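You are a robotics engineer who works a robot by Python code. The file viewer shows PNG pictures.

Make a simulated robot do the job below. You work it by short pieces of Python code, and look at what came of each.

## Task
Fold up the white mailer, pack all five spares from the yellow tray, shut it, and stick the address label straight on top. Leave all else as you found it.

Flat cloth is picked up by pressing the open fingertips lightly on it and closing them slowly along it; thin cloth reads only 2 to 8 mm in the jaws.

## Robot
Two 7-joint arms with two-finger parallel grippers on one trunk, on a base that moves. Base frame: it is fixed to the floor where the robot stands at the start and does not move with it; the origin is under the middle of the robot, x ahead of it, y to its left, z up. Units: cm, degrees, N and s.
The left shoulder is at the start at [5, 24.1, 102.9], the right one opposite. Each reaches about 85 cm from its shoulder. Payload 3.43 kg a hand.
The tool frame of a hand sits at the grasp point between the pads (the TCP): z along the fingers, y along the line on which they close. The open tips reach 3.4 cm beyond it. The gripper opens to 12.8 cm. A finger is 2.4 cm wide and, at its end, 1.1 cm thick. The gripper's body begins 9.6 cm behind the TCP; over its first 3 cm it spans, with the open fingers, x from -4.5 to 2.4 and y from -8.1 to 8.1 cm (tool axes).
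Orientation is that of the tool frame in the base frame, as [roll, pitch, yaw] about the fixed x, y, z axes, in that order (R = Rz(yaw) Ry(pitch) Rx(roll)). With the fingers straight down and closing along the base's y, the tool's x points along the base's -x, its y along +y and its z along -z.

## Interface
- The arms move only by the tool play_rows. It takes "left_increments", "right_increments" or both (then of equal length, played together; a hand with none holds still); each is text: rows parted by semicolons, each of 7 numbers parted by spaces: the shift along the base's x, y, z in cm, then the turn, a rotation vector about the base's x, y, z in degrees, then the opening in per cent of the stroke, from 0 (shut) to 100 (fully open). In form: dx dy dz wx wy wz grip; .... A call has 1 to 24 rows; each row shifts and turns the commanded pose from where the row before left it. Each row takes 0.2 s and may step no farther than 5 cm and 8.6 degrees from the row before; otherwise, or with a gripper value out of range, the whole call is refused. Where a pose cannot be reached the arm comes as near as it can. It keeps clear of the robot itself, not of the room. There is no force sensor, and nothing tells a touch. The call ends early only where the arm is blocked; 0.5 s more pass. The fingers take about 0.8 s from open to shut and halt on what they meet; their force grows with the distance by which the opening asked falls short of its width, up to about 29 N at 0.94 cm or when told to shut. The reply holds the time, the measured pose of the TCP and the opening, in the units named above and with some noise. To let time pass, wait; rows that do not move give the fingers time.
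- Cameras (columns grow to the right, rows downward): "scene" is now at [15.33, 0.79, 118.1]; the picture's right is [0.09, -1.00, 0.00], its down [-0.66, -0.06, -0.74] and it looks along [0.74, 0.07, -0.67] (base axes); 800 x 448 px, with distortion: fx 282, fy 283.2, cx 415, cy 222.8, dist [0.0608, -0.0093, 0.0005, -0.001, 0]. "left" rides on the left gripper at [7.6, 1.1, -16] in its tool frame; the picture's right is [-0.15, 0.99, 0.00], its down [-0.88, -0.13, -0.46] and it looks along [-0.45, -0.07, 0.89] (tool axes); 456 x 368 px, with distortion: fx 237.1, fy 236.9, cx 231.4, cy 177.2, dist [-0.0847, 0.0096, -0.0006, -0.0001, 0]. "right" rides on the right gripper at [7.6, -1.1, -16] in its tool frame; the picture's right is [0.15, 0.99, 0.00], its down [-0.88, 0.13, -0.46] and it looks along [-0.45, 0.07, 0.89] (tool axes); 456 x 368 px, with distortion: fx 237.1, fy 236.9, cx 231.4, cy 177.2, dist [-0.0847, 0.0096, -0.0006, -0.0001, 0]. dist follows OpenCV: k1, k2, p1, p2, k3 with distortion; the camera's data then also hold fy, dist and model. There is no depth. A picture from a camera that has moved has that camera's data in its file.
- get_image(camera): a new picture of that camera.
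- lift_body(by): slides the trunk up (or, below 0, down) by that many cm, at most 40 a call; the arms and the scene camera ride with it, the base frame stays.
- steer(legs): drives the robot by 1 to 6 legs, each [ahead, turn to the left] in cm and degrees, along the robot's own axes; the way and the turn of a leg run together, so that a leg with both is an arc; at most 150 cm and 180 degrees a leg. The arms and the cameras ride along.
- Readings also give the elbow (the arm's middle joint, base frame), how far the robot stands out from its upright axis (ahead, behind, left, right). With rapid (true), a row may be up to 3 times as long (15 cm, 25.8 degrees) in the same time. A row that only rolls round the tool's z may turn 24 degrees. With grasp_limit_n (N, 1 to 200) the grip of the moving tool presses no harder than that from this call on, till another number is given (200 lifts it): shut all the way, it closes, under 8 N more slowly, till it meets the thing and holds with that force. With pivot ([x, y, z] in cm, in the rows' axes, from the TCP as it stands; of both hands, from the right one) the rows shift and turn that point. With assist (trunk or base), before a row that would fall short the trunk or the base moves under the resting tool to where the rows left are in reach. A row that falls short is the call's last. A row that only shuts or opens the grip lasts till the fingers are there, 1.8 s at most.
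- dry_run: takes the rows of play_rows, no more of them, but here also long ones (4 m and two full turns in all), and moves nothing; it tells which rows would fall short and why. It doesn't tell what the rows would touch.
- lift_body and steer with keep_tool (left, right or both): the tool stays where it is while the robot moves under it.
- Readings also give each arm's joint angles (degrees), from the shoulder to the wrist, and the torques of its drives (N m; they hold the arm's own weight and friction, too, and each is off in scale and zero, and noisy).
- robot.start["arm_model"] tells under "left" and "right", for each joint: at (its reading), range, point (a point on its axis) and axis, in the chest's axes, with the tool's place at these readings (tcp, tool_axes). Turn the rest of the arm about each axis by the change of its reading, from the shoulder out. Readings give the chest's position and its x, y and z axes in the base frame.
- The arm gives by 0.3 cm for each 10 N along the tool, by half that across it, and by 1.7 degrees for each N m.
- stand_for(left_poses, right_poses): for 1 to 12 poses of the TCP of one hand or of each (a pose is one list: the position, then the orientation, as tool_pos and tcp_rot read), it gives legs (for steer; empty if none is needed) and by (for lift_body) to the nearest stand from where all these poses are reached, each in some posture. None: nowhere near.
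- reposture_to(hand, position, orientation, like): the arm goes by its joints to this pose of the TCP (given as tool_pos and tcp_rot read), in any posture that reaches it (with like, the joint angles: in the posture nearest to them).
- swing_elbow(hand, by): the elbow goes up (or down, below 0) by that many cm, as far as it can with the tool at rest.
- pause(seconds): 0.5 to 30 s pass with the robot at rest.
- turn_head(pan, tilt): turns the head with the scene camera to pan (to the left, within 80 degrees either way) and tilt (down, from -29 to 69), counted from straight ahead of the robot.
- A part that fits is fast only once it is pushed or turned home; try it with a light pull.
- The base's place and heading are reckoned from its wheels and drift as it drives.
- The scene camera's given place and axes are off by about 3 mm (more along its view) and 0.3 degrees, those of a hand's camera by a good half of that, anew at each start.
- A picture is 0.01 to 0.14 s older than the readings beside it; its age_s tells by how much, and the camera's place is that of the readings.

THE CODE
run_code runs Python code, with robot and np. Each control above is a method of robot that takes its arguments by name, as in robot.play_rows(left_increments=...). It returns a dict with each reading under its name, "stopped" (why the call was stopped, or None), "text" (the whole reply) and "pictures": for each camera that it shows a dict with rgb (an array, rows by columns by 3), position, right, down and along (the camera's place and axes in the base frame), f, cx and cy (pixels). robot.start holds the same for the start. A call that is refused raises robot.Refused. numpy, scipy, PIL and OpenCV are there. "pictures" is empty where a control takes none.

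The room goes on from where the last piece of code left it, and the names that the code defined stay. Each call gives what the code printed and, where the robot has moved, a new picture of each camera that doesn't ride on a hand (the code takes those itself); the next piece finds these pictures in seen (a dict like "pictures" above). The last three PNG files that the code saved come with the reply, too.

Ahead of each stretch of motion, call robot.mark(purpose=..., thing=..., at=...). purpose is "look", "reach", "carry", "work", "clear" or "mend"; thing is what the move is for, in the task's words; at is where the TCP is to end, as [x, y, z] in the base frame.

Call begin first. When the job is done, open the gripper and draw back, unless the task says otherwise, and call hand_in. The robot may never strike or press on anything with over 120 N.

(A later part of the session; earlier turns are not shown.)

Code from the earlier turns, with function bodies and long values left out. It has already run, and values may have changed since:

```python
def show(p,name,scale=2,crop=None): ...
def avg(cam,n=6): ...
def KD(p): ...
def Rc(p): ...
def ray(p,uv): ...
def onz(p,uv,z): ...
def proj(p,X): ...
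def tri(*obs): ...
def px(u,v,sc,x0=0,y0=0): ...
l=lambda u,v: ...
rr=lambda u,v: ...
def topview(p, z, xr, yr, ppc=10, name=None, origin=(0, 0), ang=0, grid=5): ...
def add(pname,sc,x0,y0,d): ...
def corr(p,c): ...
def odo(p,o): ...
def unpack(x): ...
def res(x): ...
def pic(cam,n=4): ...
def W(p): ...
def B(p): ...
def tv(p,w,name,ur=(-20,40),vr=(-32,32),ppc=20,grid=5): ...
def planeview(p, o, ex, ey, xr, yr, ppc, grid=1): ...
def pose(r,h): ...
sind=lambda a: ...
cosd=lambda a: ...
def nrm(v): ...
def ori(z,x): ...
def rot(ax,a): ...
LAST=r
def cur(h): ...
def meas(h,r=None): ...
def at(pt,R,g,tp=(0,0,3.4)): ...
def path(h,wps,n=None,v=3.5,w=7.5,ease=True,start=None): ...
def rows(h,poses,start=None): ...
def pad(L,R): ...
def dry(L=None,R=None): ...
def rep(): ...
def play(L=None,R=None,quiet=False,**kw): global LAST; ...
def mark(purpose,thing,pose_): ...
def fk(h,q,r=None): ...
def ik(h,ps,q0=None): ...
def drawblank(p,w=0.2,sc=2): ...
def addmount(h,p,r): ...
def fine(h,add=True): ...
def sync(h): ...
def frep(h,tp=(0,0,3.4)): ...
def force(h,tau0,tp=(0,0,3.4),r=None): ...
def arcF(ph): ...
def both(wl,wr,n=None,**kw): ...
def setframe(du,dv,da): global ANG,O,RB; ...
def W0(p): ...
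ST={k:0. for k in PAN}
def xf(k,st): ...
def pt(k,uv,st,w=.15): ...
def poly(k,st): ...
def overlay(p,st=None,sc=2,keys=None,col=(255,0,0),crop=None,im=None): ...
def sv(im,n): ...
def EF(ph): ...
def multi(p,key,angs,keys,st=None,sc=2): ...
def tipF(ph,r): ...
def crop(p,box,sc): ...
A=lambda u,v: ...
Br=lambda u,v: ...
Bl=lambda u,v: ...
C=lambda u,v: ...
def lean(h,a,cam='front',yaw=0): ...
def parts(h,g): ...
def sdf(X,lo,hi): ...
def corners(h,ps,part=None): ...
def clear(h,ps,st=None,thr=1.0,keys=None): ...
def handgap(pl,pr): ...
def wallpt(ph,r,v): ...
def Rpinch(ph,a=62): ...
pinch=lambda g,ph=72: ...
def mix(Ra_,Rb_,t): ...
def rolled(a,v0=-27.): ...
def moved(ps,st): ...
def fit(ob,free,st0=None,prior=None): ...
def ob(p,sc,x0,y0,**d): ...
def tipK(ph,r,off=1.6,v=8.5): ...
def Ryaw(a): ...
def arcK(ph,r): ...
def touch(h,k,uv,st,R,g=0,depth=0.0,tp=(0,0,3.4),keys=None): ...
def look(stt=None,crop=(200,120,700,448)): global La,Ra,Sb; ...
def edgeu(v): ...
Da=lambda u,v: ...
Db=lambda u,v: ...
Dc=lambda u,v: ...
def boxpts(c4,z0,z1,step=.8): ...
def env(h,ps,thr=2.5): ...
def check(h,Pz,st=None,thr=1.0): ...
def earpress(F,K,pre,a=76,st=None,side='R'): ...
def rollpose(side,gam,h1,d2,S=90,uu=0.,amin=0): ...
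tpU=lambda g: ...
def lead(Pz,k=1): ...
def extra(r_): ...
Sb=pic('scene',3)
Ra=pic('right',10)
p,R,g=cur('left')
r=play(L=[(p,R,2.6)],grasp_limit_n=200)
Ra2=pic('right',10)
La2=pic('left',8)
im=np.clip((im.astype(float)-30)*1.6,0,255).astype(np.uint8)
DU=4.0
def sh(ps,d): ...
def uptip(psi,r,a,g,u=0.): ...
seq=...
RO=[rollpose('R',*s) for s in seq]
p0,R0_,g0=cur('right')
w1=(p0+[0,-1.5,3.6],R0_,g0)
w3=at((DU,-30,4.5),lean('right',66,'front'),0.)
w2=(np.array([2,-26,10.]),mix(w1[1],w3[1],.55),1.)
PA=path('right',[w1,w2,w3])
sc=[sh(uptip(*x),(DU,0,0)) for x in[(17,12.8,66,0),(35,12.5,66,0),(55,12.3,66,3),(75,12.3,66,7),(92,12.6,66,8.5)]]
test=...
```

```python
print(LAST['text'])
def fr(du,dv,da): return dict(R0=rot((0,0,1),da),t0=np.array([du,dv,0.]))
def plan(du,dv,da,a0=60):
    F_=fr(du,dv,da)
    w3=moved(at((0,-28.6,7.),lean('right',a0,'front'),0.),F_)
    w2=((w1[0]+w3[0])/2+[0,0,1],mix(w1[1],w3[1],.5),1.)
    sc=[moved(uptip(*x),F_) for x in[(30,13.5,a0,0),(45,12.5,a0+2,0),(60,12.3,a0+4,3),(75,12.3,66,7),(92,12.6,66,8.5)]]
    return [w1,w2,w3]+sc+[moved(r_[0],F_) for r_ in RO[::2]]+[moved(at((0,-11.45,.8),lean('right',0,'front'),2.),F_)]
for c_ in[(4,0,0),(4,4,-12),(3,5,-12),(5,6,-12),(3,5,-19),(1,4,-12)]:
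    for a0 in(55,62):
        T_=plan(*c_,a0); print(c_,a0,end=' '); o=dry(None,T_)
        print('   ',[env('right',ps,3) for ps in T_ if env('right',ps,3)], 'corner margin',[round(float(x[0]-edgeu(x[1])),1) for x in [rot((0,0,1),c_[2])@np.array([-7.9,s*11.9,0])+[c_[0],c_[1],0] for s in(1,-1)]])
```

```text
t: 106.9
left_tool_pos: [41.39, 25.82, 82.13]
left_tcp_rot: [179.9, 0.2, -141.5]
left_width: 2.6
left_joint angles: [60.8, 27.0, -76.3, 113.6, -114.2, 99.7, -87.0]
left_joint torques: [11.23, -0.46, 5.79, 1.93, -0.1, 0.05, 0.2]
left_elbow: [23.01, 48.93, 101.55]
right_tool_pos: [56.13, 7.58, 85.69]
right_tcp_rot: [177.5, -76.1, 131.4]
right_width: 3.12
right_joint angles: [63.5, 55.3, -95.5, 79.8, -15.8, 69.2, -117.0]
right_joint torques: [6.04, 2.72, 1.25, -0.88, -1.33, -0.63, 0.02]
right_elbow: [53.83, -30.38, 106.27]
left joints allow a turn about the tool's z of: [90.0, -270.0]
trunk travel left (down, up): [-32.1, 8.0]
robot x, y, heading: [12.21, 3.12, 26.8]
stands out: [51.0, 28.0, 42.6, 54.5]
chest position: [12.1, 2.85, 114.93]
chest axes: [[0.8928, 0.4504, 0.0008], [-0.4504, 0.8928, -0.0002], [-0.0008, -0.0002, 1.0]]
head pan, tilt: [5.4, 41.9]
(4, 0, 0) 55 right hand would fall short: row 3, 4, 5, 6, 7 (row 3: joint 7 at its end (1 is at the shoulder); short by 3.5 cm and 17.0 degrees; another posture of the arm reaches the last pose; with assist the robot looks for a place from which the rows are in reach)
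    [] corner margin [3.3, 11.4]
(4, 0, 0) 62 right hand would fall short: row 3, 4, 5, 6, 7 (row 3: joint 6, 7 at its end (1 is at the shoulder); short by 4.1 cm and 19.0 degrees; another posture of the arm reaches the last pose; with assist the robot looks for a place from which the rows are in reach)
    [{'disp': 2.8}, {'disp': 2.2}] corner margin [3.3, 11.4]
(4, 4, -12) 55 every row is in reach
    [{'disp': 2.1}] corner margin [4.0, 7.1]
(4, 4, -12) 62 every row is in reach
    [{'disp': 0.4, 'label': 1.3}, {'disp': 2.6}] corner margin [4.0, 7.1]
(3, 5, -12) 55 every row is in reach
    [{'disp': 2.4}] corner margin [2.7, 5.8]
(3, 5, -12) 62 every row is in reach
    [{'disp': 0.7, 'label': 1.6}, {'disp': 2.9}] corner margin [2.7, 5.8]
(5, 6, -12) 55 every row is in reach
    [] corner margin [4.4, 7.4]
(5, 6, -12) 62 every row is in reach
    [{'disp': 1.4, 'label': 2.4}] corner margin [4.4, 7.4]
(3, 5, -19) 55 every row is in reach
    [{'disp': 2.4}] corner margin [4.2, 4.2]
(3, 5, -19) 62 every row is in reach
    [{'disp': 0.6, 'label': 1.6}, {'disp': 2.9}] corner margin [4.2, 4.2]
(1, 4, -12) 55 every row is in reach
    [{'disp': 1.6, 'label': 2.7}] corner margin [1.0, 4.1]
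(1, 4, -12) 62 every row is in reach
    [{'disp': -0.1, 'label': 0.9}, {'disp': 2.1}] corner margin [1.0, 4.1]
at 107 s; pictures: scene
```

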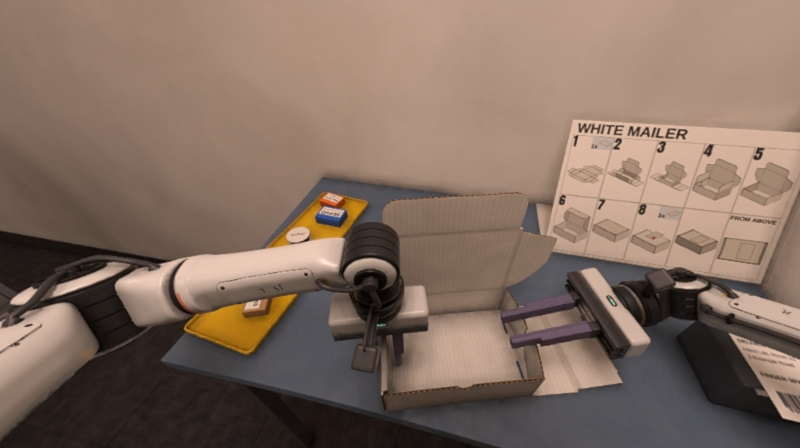

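```python
def comp(a,b): return dict(R0=a['R0']@b['R0'],t0=a['R0']@b['t0']+a['t0'])
def sm(x): x=np.clip(x,0,1); return x*x*(3-2*x)
G1=(4.5,5.5,-12); F1=fr(*G1); ROLL=15
pl0=(cur('left')[0],cur('left')[1],0.)
w3=moved(at((0,-28.8,7.),lean('right',55,'front'),0.),F1)
w1=(p0+[0,-1.2,3.6],R0_,g0)
w2=((w1[0]+w3[0])/2+[0,0,1.5],mix(w1[1],w3[1],.45),1.)
PR_=path('right',[w1,w2,w3]); n=len(PR_); print(n)
N=n+4
sts=[]
for i in range(1,N+1):
    s=sm((i-3)/9); rr=ROLL*sm((i-(N-7))/7)
    T_=comp(fr(*(np.array(G1)*s)),rolled(-rr,11.95)); T_['t0']=T_['t0']+[0,0,.15*np.sin(np.pi*s)]
    sts.append({**T_,'F':84,'K':84})
PL_=[moved(pl0,s_) for s_ in sts]; PR_=PR_+[PR_[-1]]*4
print(pt('IR',(0,-26.95),{**ST,**sts[-1]}), (rolled(-15,11.95)['R0']@[0,-26.95,0]+rolled(-15,11.95)['t0']))
check('right',PR_,sts,1.5)
print([env('left',p_) for p_ in PL_ if env('left',p_)], min(handgap(a,b) for a,b in zip(PL_,PR_)))
o=dry(PL_,PR_)
```

```text
14
[ -0.82 -19.53  10.21] [  0.   -25.62  10.07]
right 0 {'f-:eFR': 0.47, 'f+:eKR': 0.72}
right 2 {'f-:eFR': 1.34}
right 3 {'f-:eFR': 1.43}
[] 14.4
every row is in reach
at 107 s; pictures: scene
```

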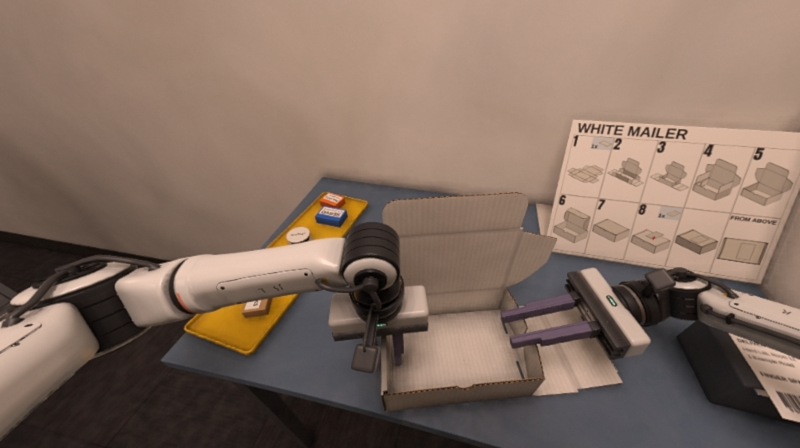

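```python
mark('reach','left double wall of the mailer',pl0)
play(L=[pl0],quiet=True); print(LAST['left_width'])
mark('reach','right side wall of the mailer',w3)
play(PL_,PR_)
setframe(*G1)
frep('left');frep('right')
ST.update(F=85,K=85,eFR=78,eKR=78)
look(rolled(-ROLL,11.95))
```

```text
0.87
left tcp [ 7.29 17.81  4.05] err [ 0.04 -0.18 -0.07] rot err [ 0.54 -0.32 -0.12] w 0.87 q [57.7, 46.6, -68.8, 109.3, -103.9, 81.7, -122.8] tau [10.71, 0.92, 6.42, 1.74, 0.02, -0.4, 0.18]
right tcp [ -2.   -25.55   9.09] err [ 0.07 -0.15  0.14] rot err [-0.08  0.12  0.18] w 0.0 q [17.3, 57.1, -13.6, 88.3, -67.1, 88.1, -172.5] tau [7.33, 9.13, 5.61, 2.55, 0.96, -0.18, 0.07]
left pt [ 0.11 11.69  0.71] err [ 0.01 -0.23 -0.13] roterr [ 0.62 -0.19 -0.23] w 0.87 tau [10.71, 0.92, 6.42, 1.74, 0.02, -0.4]
right pt [  0.1  -28.96   7.08] err [ 0.1  -0.16  0.08] roterr [-0.1   0.1   0.22] w 0.0 tau [7.33, 9.13, 5.61, 2.55, 0.96, -0.18]
at 113 s; pictures: scene, s.png, l.png
```

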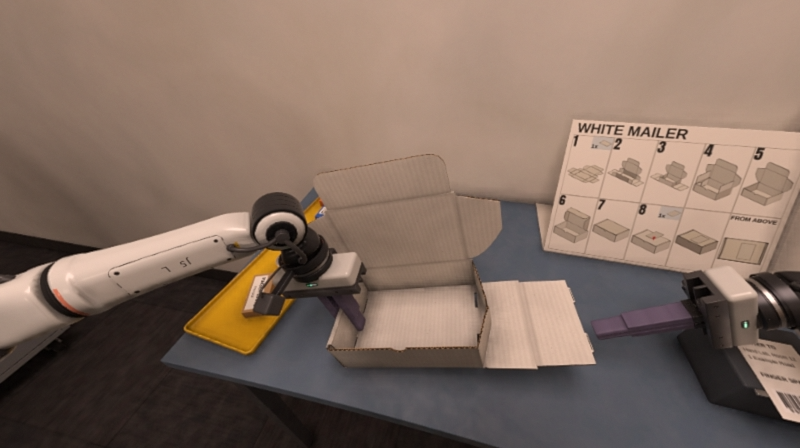

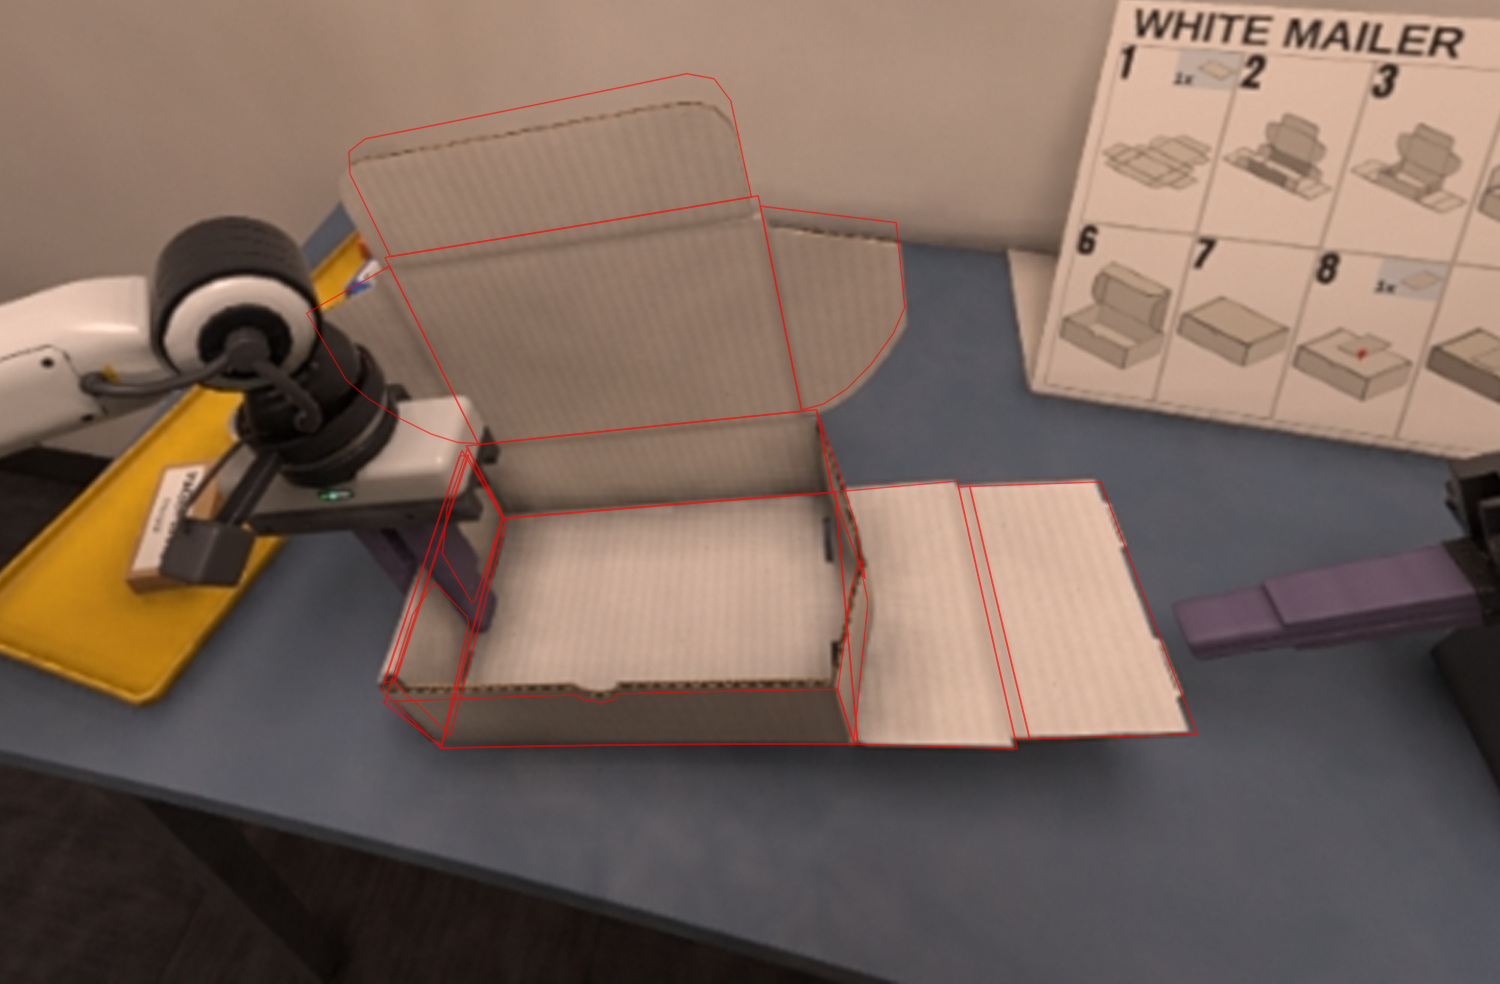

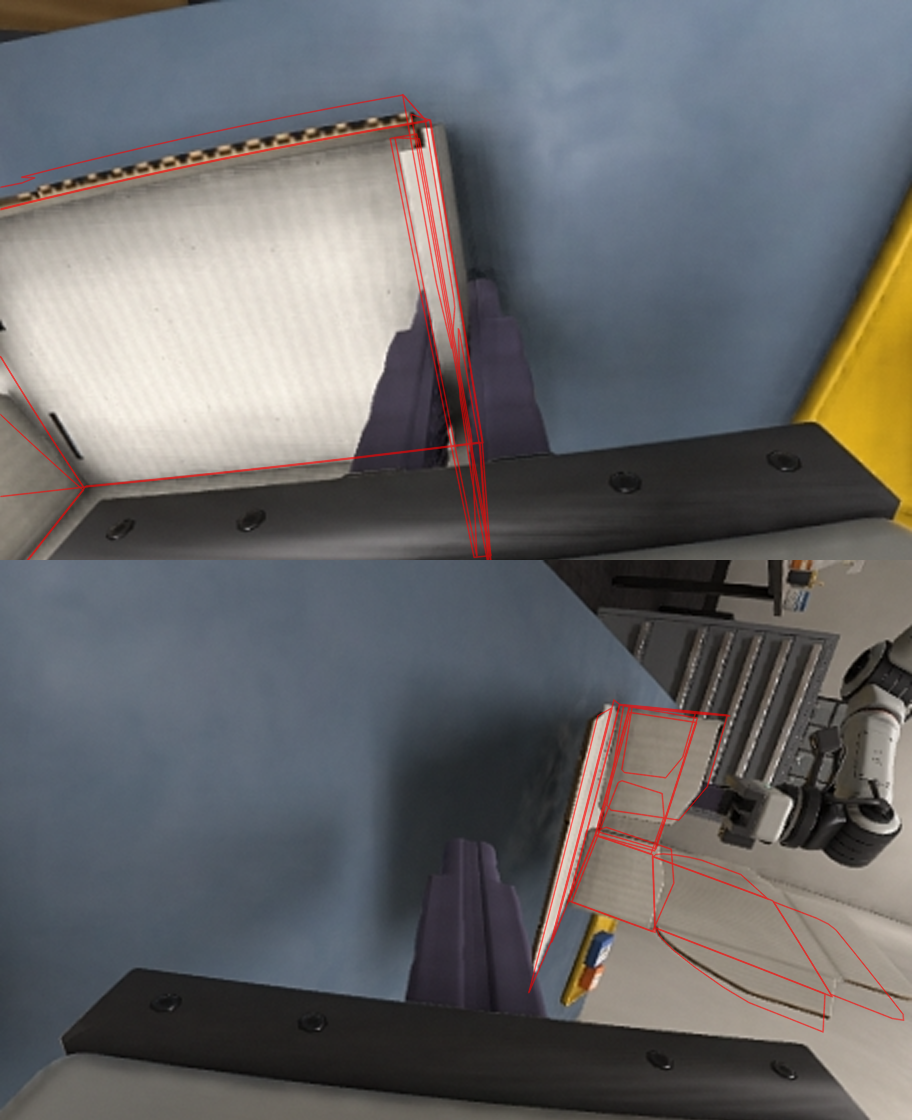

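```python
o_=ob(Sb,3,200,120,iRF=(1194,734),iRB=(1099,483),cFL=(443,745),sRB=(829,540),fR=(836,683),kR=(818,414),shR=(762,215),dRf=(897,238),dRb=(906,323),notch=(597,692))
d_,st_=fit(o_,['du','dv','da','dw','roll','F','K','lid'])
print(st_['R0']@[0,11.95,0]+st_['t0'], pt('IR',(0,-26.95),st_), pt('eKR',(14.5,-16.3),{**ST,'K':d_['K']}),pt('eFR',(-14.45,-16.3),{**ST,'F':d_['F']}))
sv(crop(Sb,(440,240,620,380),7),'s.png')
sv(crop(Ra,(250,50,400,230),6),'l.png')
```

```text
{'du': 0.28, 'dv': 0.41, 'da': -0.5, 'dw': 2.86, 'roll': -14.97, 'F': 86.2, 'K': 88.05, 'lid': 0.81} res cm [0.08 0.03 0.08 0.08 0.1  0.07 0.18 0.16 0.19 0.28]
[ 0.38 11.95 -0.23] [  0.06 -25.58   9.96] [  3.23 -12.51   7.12] [ -3.46 -12.51   7.21]
at 113 s; pictures: s.png, l.png
```

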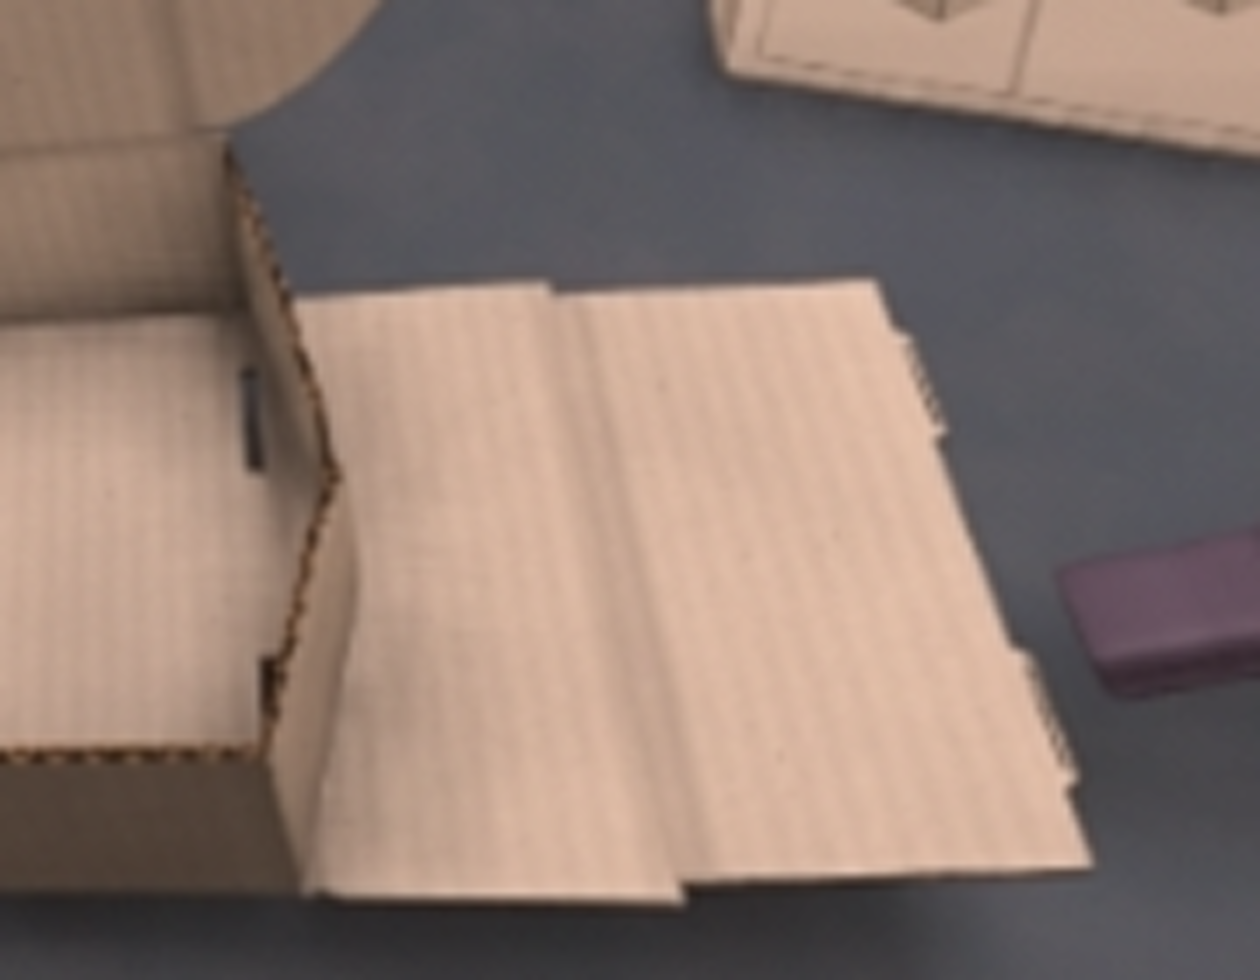

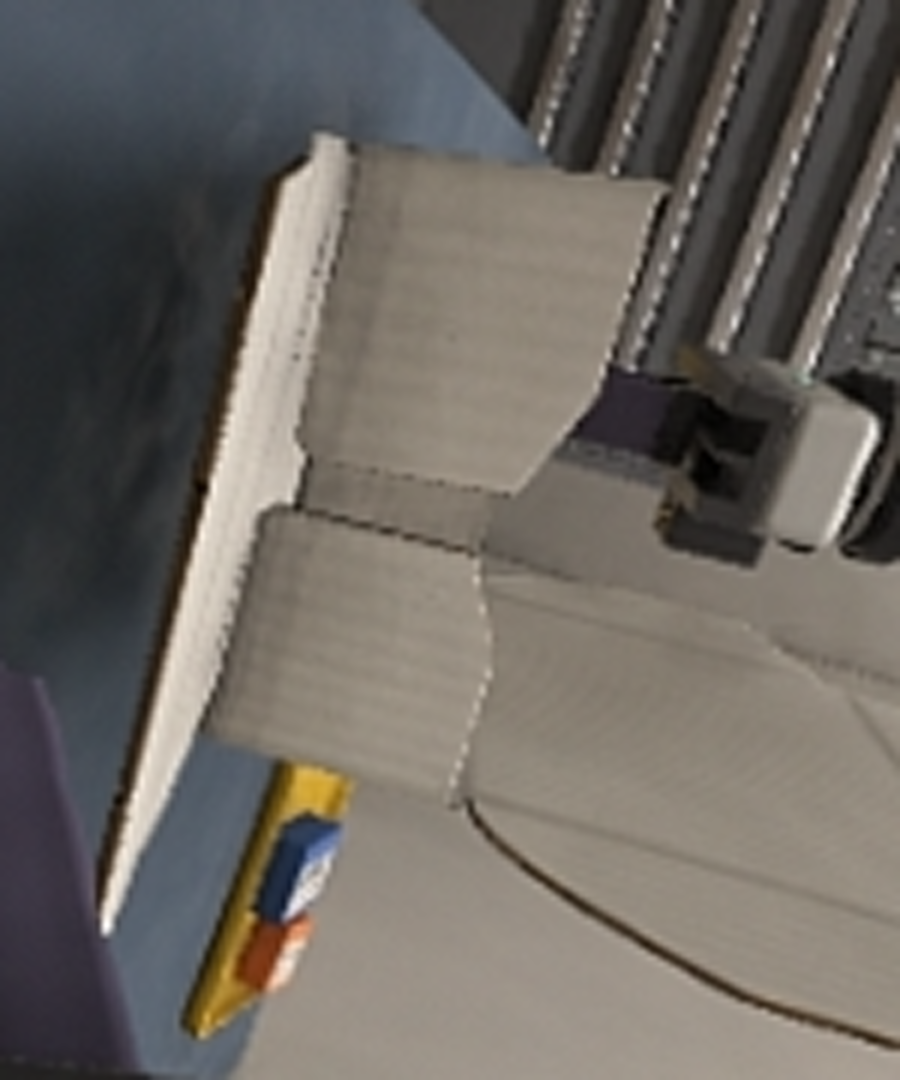

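```python
ST.update(F=87,K=88,lid=0.5)
def tips2(ps):
    p,R,g=ps; up=R[:,1]*np.sign(R[2,1]+1e-6*R[1,1]) if abs(R[2,1])>.05 else R[:,1]*np.sign(R[1,1])
    c=p+R[:,2]*3.4
    f=lambda x:np.array([-x[1]-11.7,x[2]])     # (outward, up) from the right hinge
    return [f(c+up*g/2),f(c+up*(g/2+1.1))],[f(c-up*g/2),f(c-up*(g/2+1.1))]
Sg,Gg=np.meshgrid(np.arange(0,93,.5),np.arange(0,181,.5),indexing='ij')
def simchain(Pz,verbose=True):
    mS=mG=0.; out=[]
    def E(th,mx):
        mx=max(mx,18.); M0=18+.44*(mx-18); rest=mx-M0
        return np.where(th<=mx,.5*(th-rest)**2,.5*M0**2+M0*(th-mx)+.22*(th-mx)**2)
    S_,G_=np.radians(Sg),np.radians(Gg)
    e1=np.stack([np.cos(S_),np.sin(S_)],-1); e2=np.stack([np.cos(S_+G_/2),np.sin(S_+G_/2)],-1); e3=np.stack([np.cos(S_+G_),np.sin(S_+G_)],-1)
    H1=np.array([0,.12])+7.47*e1; H2=H1+.55*e2
    n1=np.stack([e1[...,1],-e1[...,0]],-1); n3=np.stack([e3[...,1],-e3[...,0]],-1)
    for ps in Pz:
        U_,L_=tips2(ps); ok=np.ones(Sg.shape,bool)
        for q in U_+L_:
            s1=((q-[0,.12])*e1).sum(-1); o1=((q-[0,.12])*n1).sum(-1); s3=((q-H2)*e3).sum(-1); o3=((q-H2)*n3).sum(-1)
            ok&=(o1>.12)|((o3>.12)&(s3>-.3))
        en=np.where(ok,E(Sg,mS)+2*E(Gg/2,mG/2),1e9); i=np.unravel_index(en.argmin(),en.shape)
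        S,G=Sg[i],Gg[i]; mS=max(mS,S); mG=max(mG,G)
        d2=min([(((q-H2[i])*n3[i]).sum(),((q-H2[i])*e3[i]).sum()) for q in U_]); h1=min([(((q-[0,.12])*n1[i]).sum(),((q-[0,.12])*e1[i]).sum()) for q in L_])
        out.append((S,G,d2[1]))
        if verbose: print('S %.0f gam %.0f  upper gap %.1f d2 %.1f  lower gap %.1f h1 %.1f g %.1f'%(S,G,d2[0]-.12,d2[1],h1[0]-.12,h1[1],ps[2]))
    return out
wp=[uptip(28.5,13.2,55,0),uptip(38,11.8,57,0),uptip(52,10,62,.3),uptip(68,9,67,1.8),uptip(84,9.3,70,3.8),uptip(96,10.2,70,5.4),rollpose('R',44,4.9,4.0)[0],rollpose('R',58,4.5,4.9)[0],rollpose('R',70,4.3,5.3)[0],rollpose('R',82,4.15,5.5)[0]]
PZ=path('right',wp[1:],start=wp[0],v=1.6,w=5,ease=False)
s_=simchain(PZ)
```

```text
S 32 gam 20  upper gap 0.0 d2 4.4  lower gap -0.5 h1 12.3 g 0.0
S 40 gam 19  upper gap 0.0 d2 3.6  lower gap -0.1 h1 11.2 g 0.1
S 50 gam 18  upper gap 0.0 d2 2.7  lower gap 0.3 h1 10.2 g 0.2
S 59 gam 19  upper gap 0.0 d2 2.1  lower gap 0.9 h1 9.0 g 0.9
S 70 gam 18  upper gap 0.0 d2 1.7  lower gap 1.4 h1 7.6 g 1.8
S 79 gam 23  upper gap 0.0 d2 2.1  lower gap 1.4 h1 6.2 g 3.4
S 88 gam 24  upper gap 0.0 d2 1.7  lower gap 1.0 h1 5.2 g 4.8
S 92 gam 34  upper gap 0.0 d2 2.9  lower gap 0.4 h1 4.9 g 6.0
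S 90 gam 45  upper gap 0.0 d2 4.1  lower gap 0.0 h1 4.9 g 6.9
S 91 gam 52  upper gap 0.0 d2 4.5  lower gap 0.0 h1 4.7 g 7.3
S 90 gam 60  upper gap 0.0 d2 5.0  lower gap 0.0 h1 4.5 g 7.6
S 90 gam 66  upper gap 0.0 d2 5.2  lower gap 0.0 h1 4.3 g 7.7
S 90 gam 74  upper gap 0.0 d2 5.3  lower gap 0.0 h1 4.3 g 7.7
S 90 gam 82  upper gap 0.0 d2 5.5  lower gap 0.0 h1 4.1 g 7.5
at 113 s; pictures: none, as the robot has not moved
```

```python
wq=[uptip(28,13.3,55,0)]
Rin=path('right',wq,n=3,ease=False)
Rsl=path('right',[uptip(34,12.5,56,0)],n=5,ease=False,start=Rin[-1])
wps=[uptip(41,11.5,58,0)]+wp[2:]+[rollpose('R',94,3.95,5.5)[0]]
Rro=path('right',wps,start=Rsl[-1],v=1.7,w=5.5,ease=False)
PR_=[sh(p_,(0,.1,0)) for p_ in Rin+Rsl+lead(Rro)]
plh=(np.array([.1,11.7,4.12]),lean('left',0,'front'),0.)
PL_=[moved(plh,rolled(-ROLL*(1-sm((i-2.5)/5.5)),11.95)) for i in range(1,len(PR_)+1)]
print(len(PR_),[env('right',p_) for p_ in PR_ if env('right',p_)],min(handgap(a,b) for a,b in zip(PL_,PR_)))
o=dry(PL_,PR_)
if 'every row' in o['text'] and 'short' not in o['text']:
    mark('work','right side wall of the mailer',PR_[-1])
    play(PL_,PR_)
    frep('left');frep('right')
    look(dict(SR=90,PR=47,IR=47,eFR=90,eKR=90))
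```

```text
22 [] 10.8
every row is in reach
left tcp [ 0.31 11.61  4.06] err [ 0.21 -0.09 -0.06] rot err [ 0.3  -0.2  -0.02] w 0.87 q [63.8, 36.2, -75.3, 107.0, -110.8, 94.8, -113.1] tau [10.26, -0.95, 5.66, 1.69, 0.22, -0.67, 0.12]
right tcp [  0.19 -10.65   9.01] err [ 0.19 -0.17  0.21] rot err [ 0.17  0.2  -0.02] w 7.09 q [42.3, 36.7, -44.1, 110.3, -103.5, 86.5, -124.8] tau [8.92, 2.03, 4.47, 2.56, 0.59, -0.44, -0.08]
left pt [ 0.14 11.56  0.69] err [ 0.04 -0.14 -0.03] roterr [ 0.25 -0.33 -0.15] w 0.87 tau [10.26, -0.95, 5.66, 1.69, 0.22, -0.67]
right pt [ 0.18 -8.94  6.06] err [ 0.18 -0.23  0.17] roterr [0.14 0.22 0.03] w 7.09 tau [8.92, 2.03, 4.47, 2.56, 0.59, -0.44]
at 118 s; pictures: scene, s.png, l.png
```

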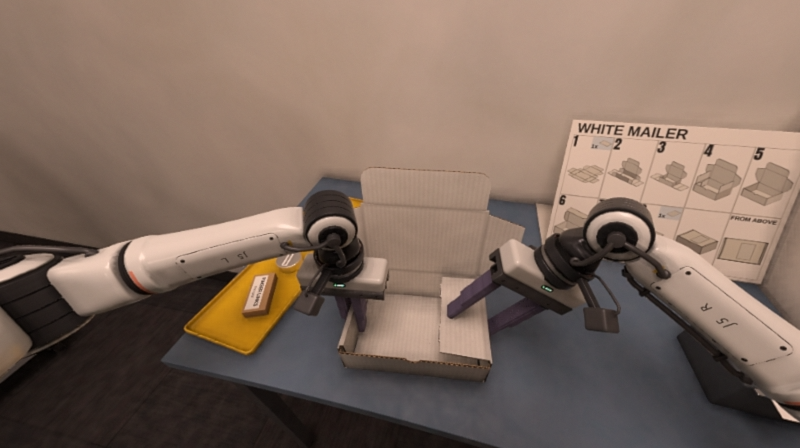

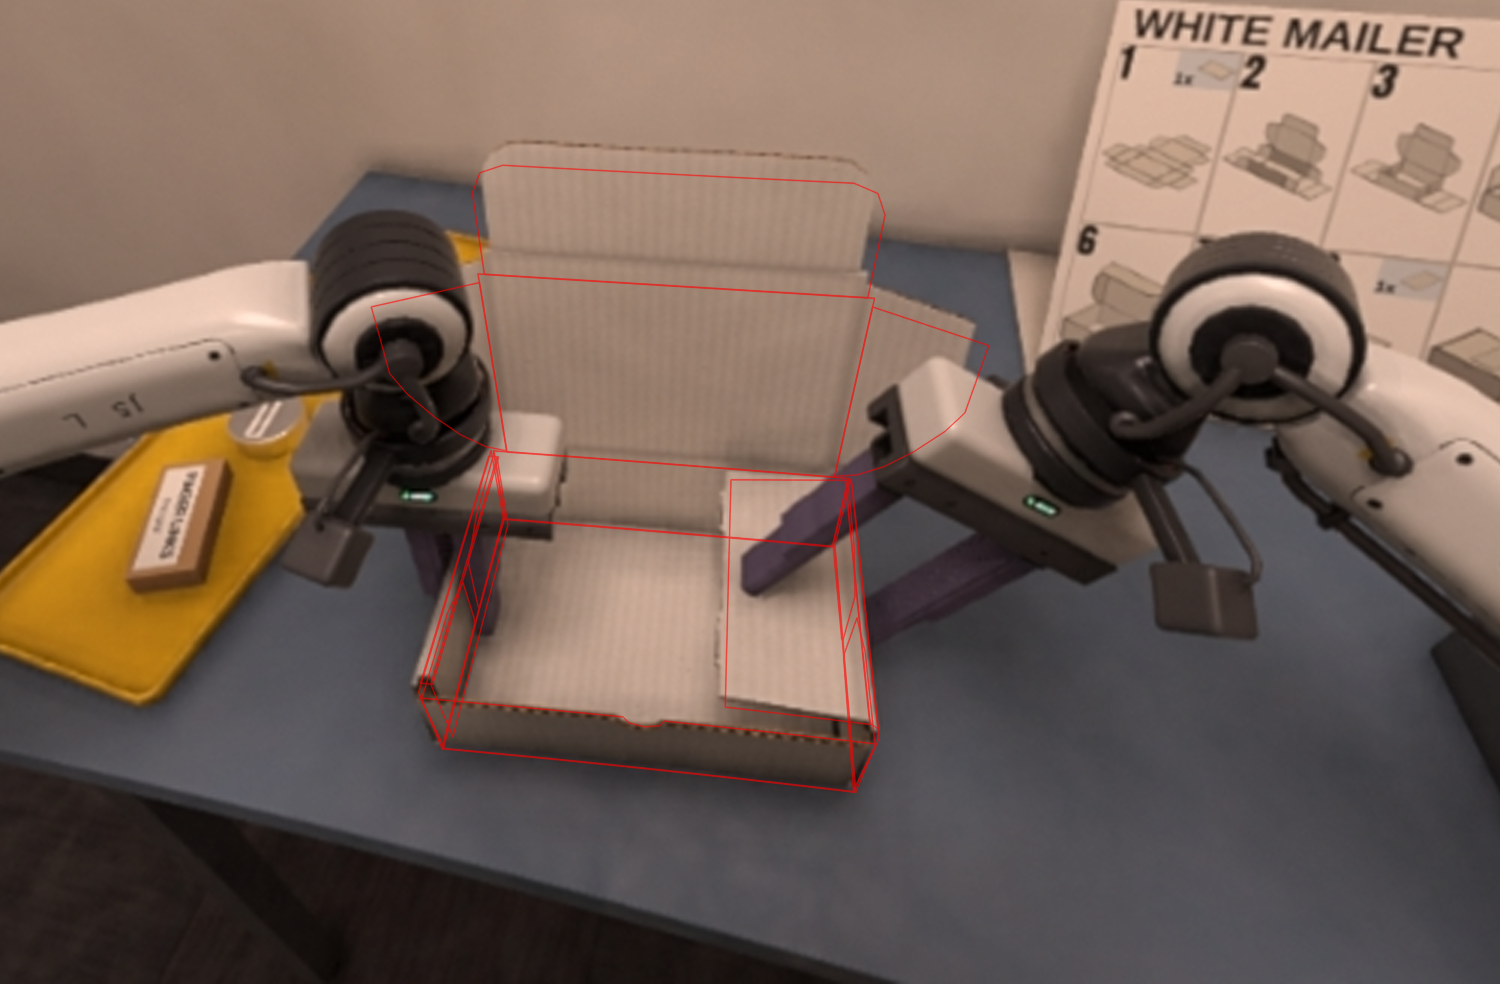

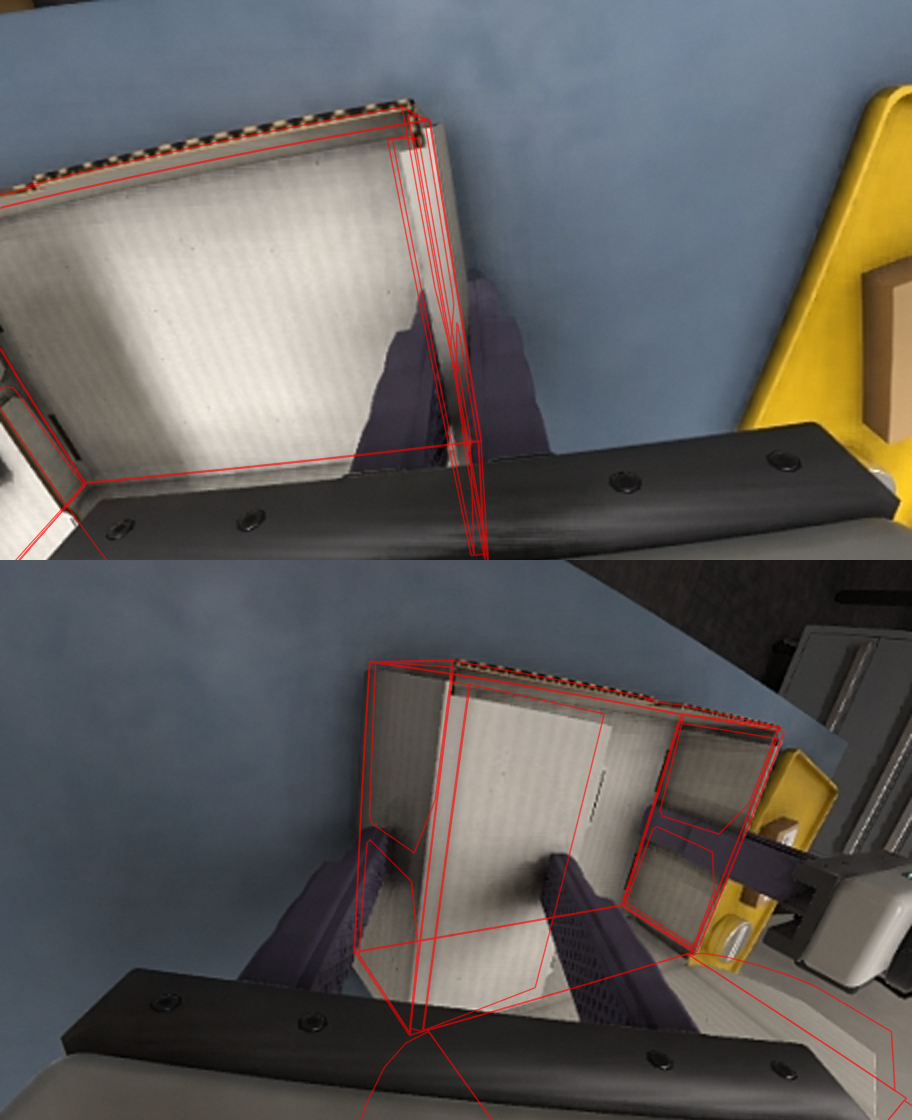

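```python
Rv=lean('right',0,'front'); vo=-11.5
wps=[sh(rollpose('R',*s)[0],(.1,.3,-.1)) for s in seq[6:10]]+[at((.1,vo+2.0,.68),Rv,4.0)]
P1_=lead(path('right',wps,v=1.3,w=6,ease=False))
P2_=[at((.1,vo+max(g,.9)/2,.68),Rv,g2) for g,g2 in[(4,3.2),(3.2,2.2),(2.2,1.0),(1.2,0),(.9,0)]]
P2_.append(P2_[-1])
o=dry(None,P1_+P2_)
if 'short' not in o['text']:
    mark('work','right inner wall of the mailer',P2_[-1])
    r=play(None,P1_+P2_); extra(r)
    frep('left');frep('right')
    ST.update(SR=90,PR=90,IR=90,eFR=90,eKR=90)
    look()
```

```text
every row is in reach
left tcp [ 0.12 11.72  4.05] err [ 0.02  0.02 -0.07] rot err [ 0.4  -0.3  -0.02] w 0.87 q [63.8, 36.4, -75.2, 107.0, -110.8, 94.9, -113.1] tau [10.3, -2.36, 6.01, 2.88, 0.28, -1.29, 0.25]
right tcp [  0.2  -11.17   4.45] err [ 0.1  -0.12  0.37] rot err [-0.3   0.1  -0.12] w 0.87 q [59.7, 25.4, -69.7, 102.5, -115.6, 101.4, -110.1] tau [10.26, -1.8, 4.33, 1.86, 0.18, -0.74, 0.01]
['t: 120.2'] ["right joints allow a turn about the tool's z of"]
left pt [ 0.21 11.68  0.6 ] err [ 0.11 -0.02 -0.12] roterr [ 0.35 -0.28  0.  ] w 0.87 tau [10.3, -2.36, 6.01, 2.88, 0.28, -1.29]
right pt [  0.32 -11.29   1.03] err [ 0.22 -0.24  0.35] roterr [-0.31  0.15 -0.16] w 0.87 tau [10.26, -1.8, 4.33, 1.86, 0.18, -0.74]
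at 120 s; pictures: scene, s.png, l.png
```

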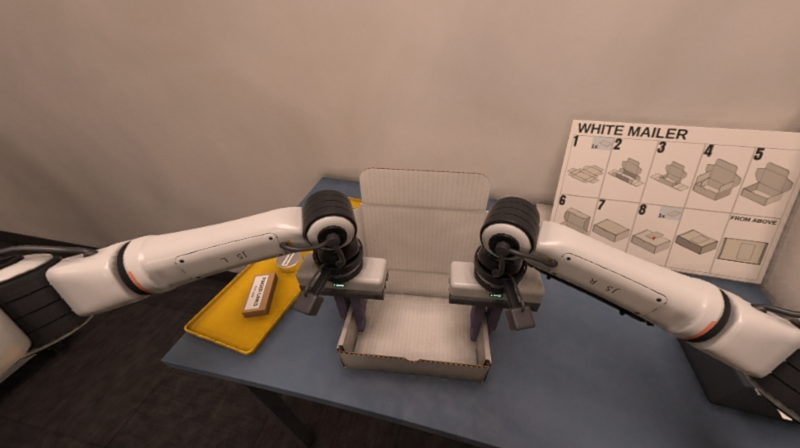

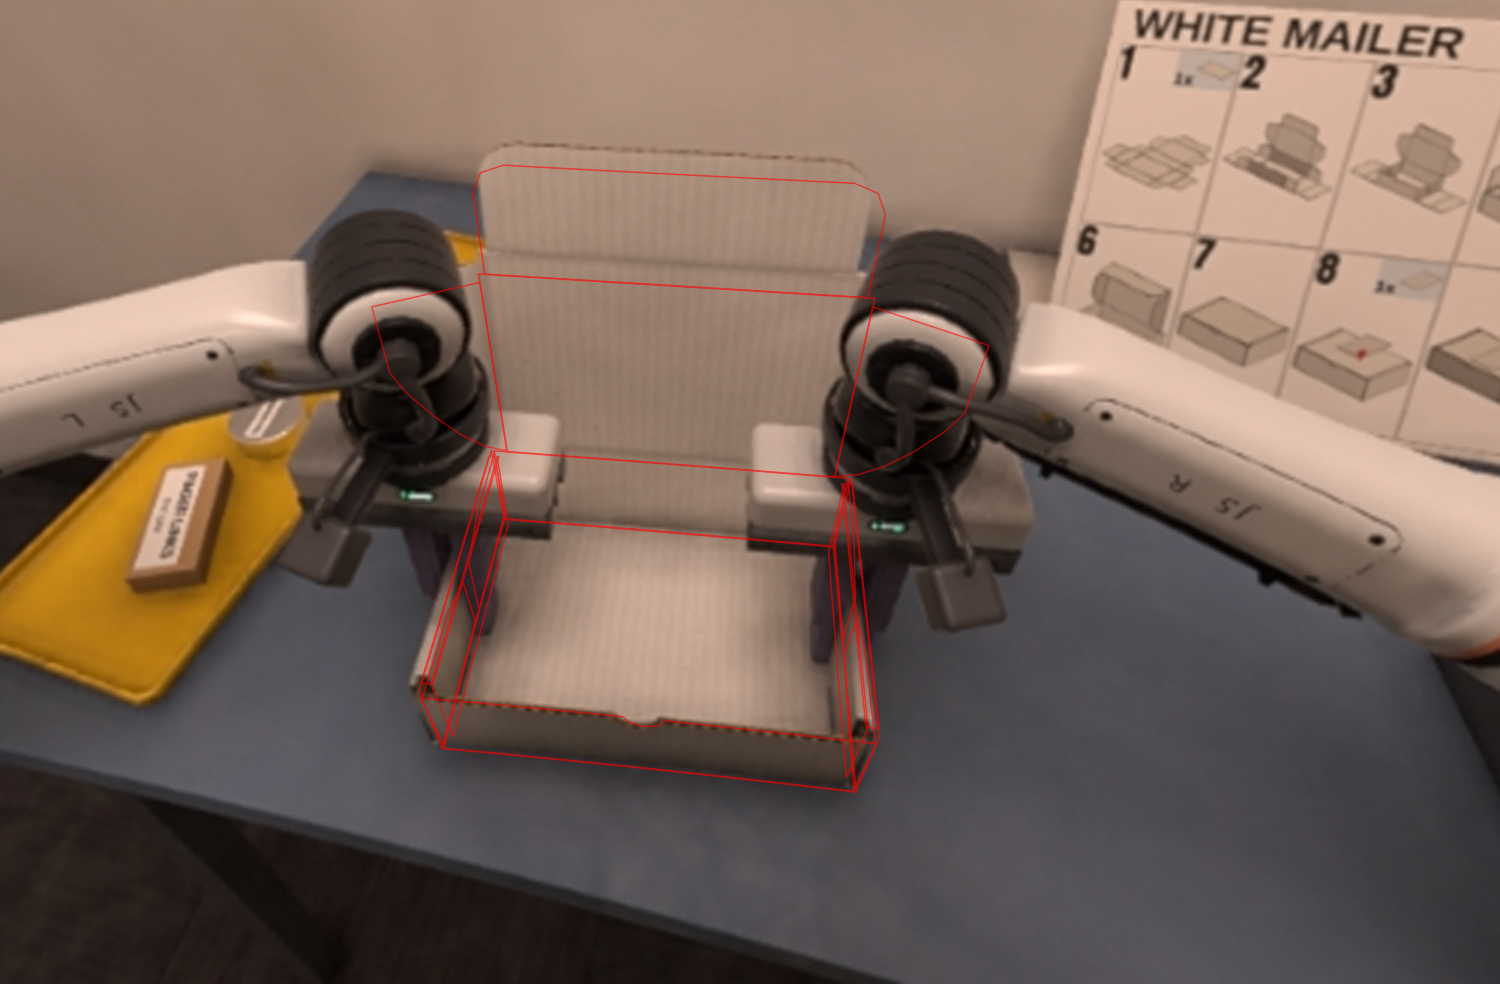

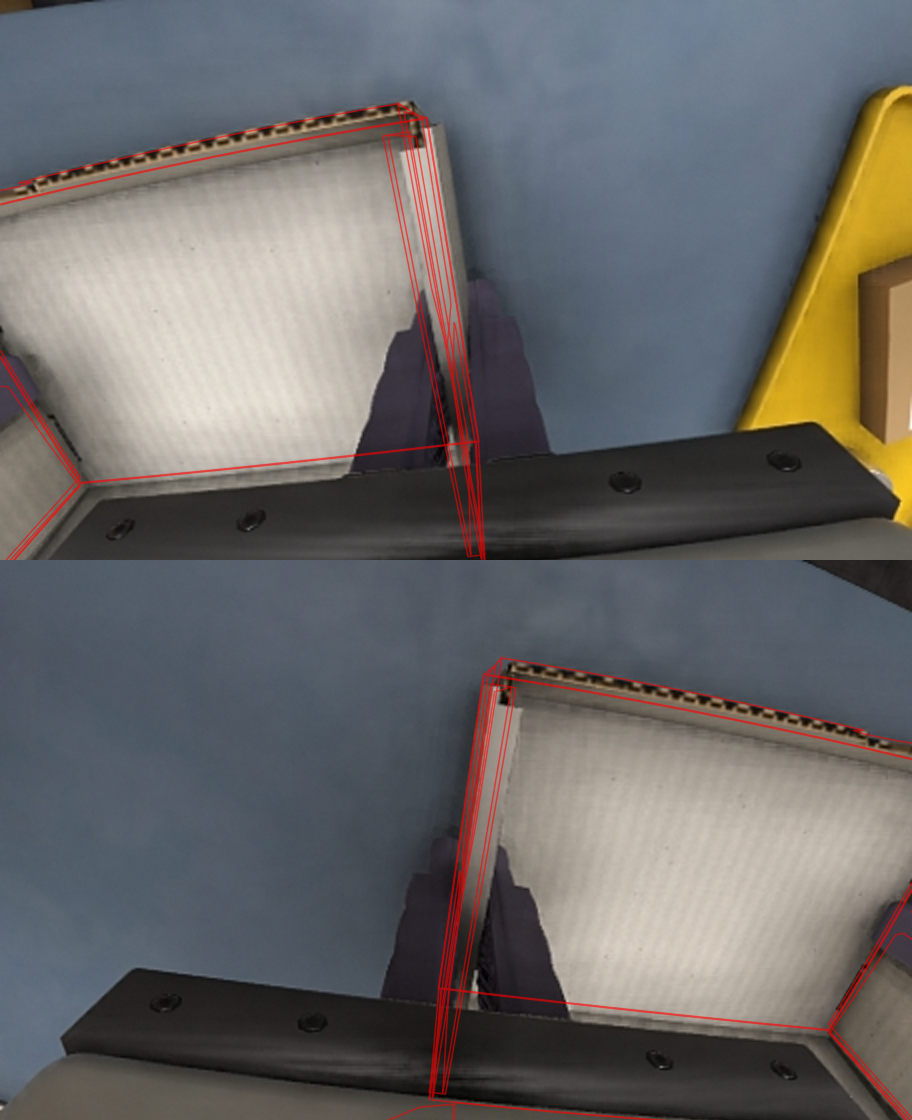

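```python
La=pic('left',8);Ra=pic('right',8);Sb=pic('scene',8)
a_=crop(La,(180,40,250,150),8); b_=crop(Ra,(463-250,35,463-180,145),8)[:,::-1]
sv(np.hstack([a_,b_]),'l.png')
a_=crop(La,(0,155,70,265),8); b_=crop(Ra,(386,150,456,260),8)[:,::-1]
sv(np.clip((np.hstack([a_,b_]).astype(float)-20)*1.4,0,255).astype(np.uint8),'r.png')
sv(np.clip((crop(Sb,(325,305,505,390),8).astype(float)-10)*1.5,0,255).astype(np.uint8),'s.png')
```

```text
at 120 s; pictures: l.png, r.png, s.png
```

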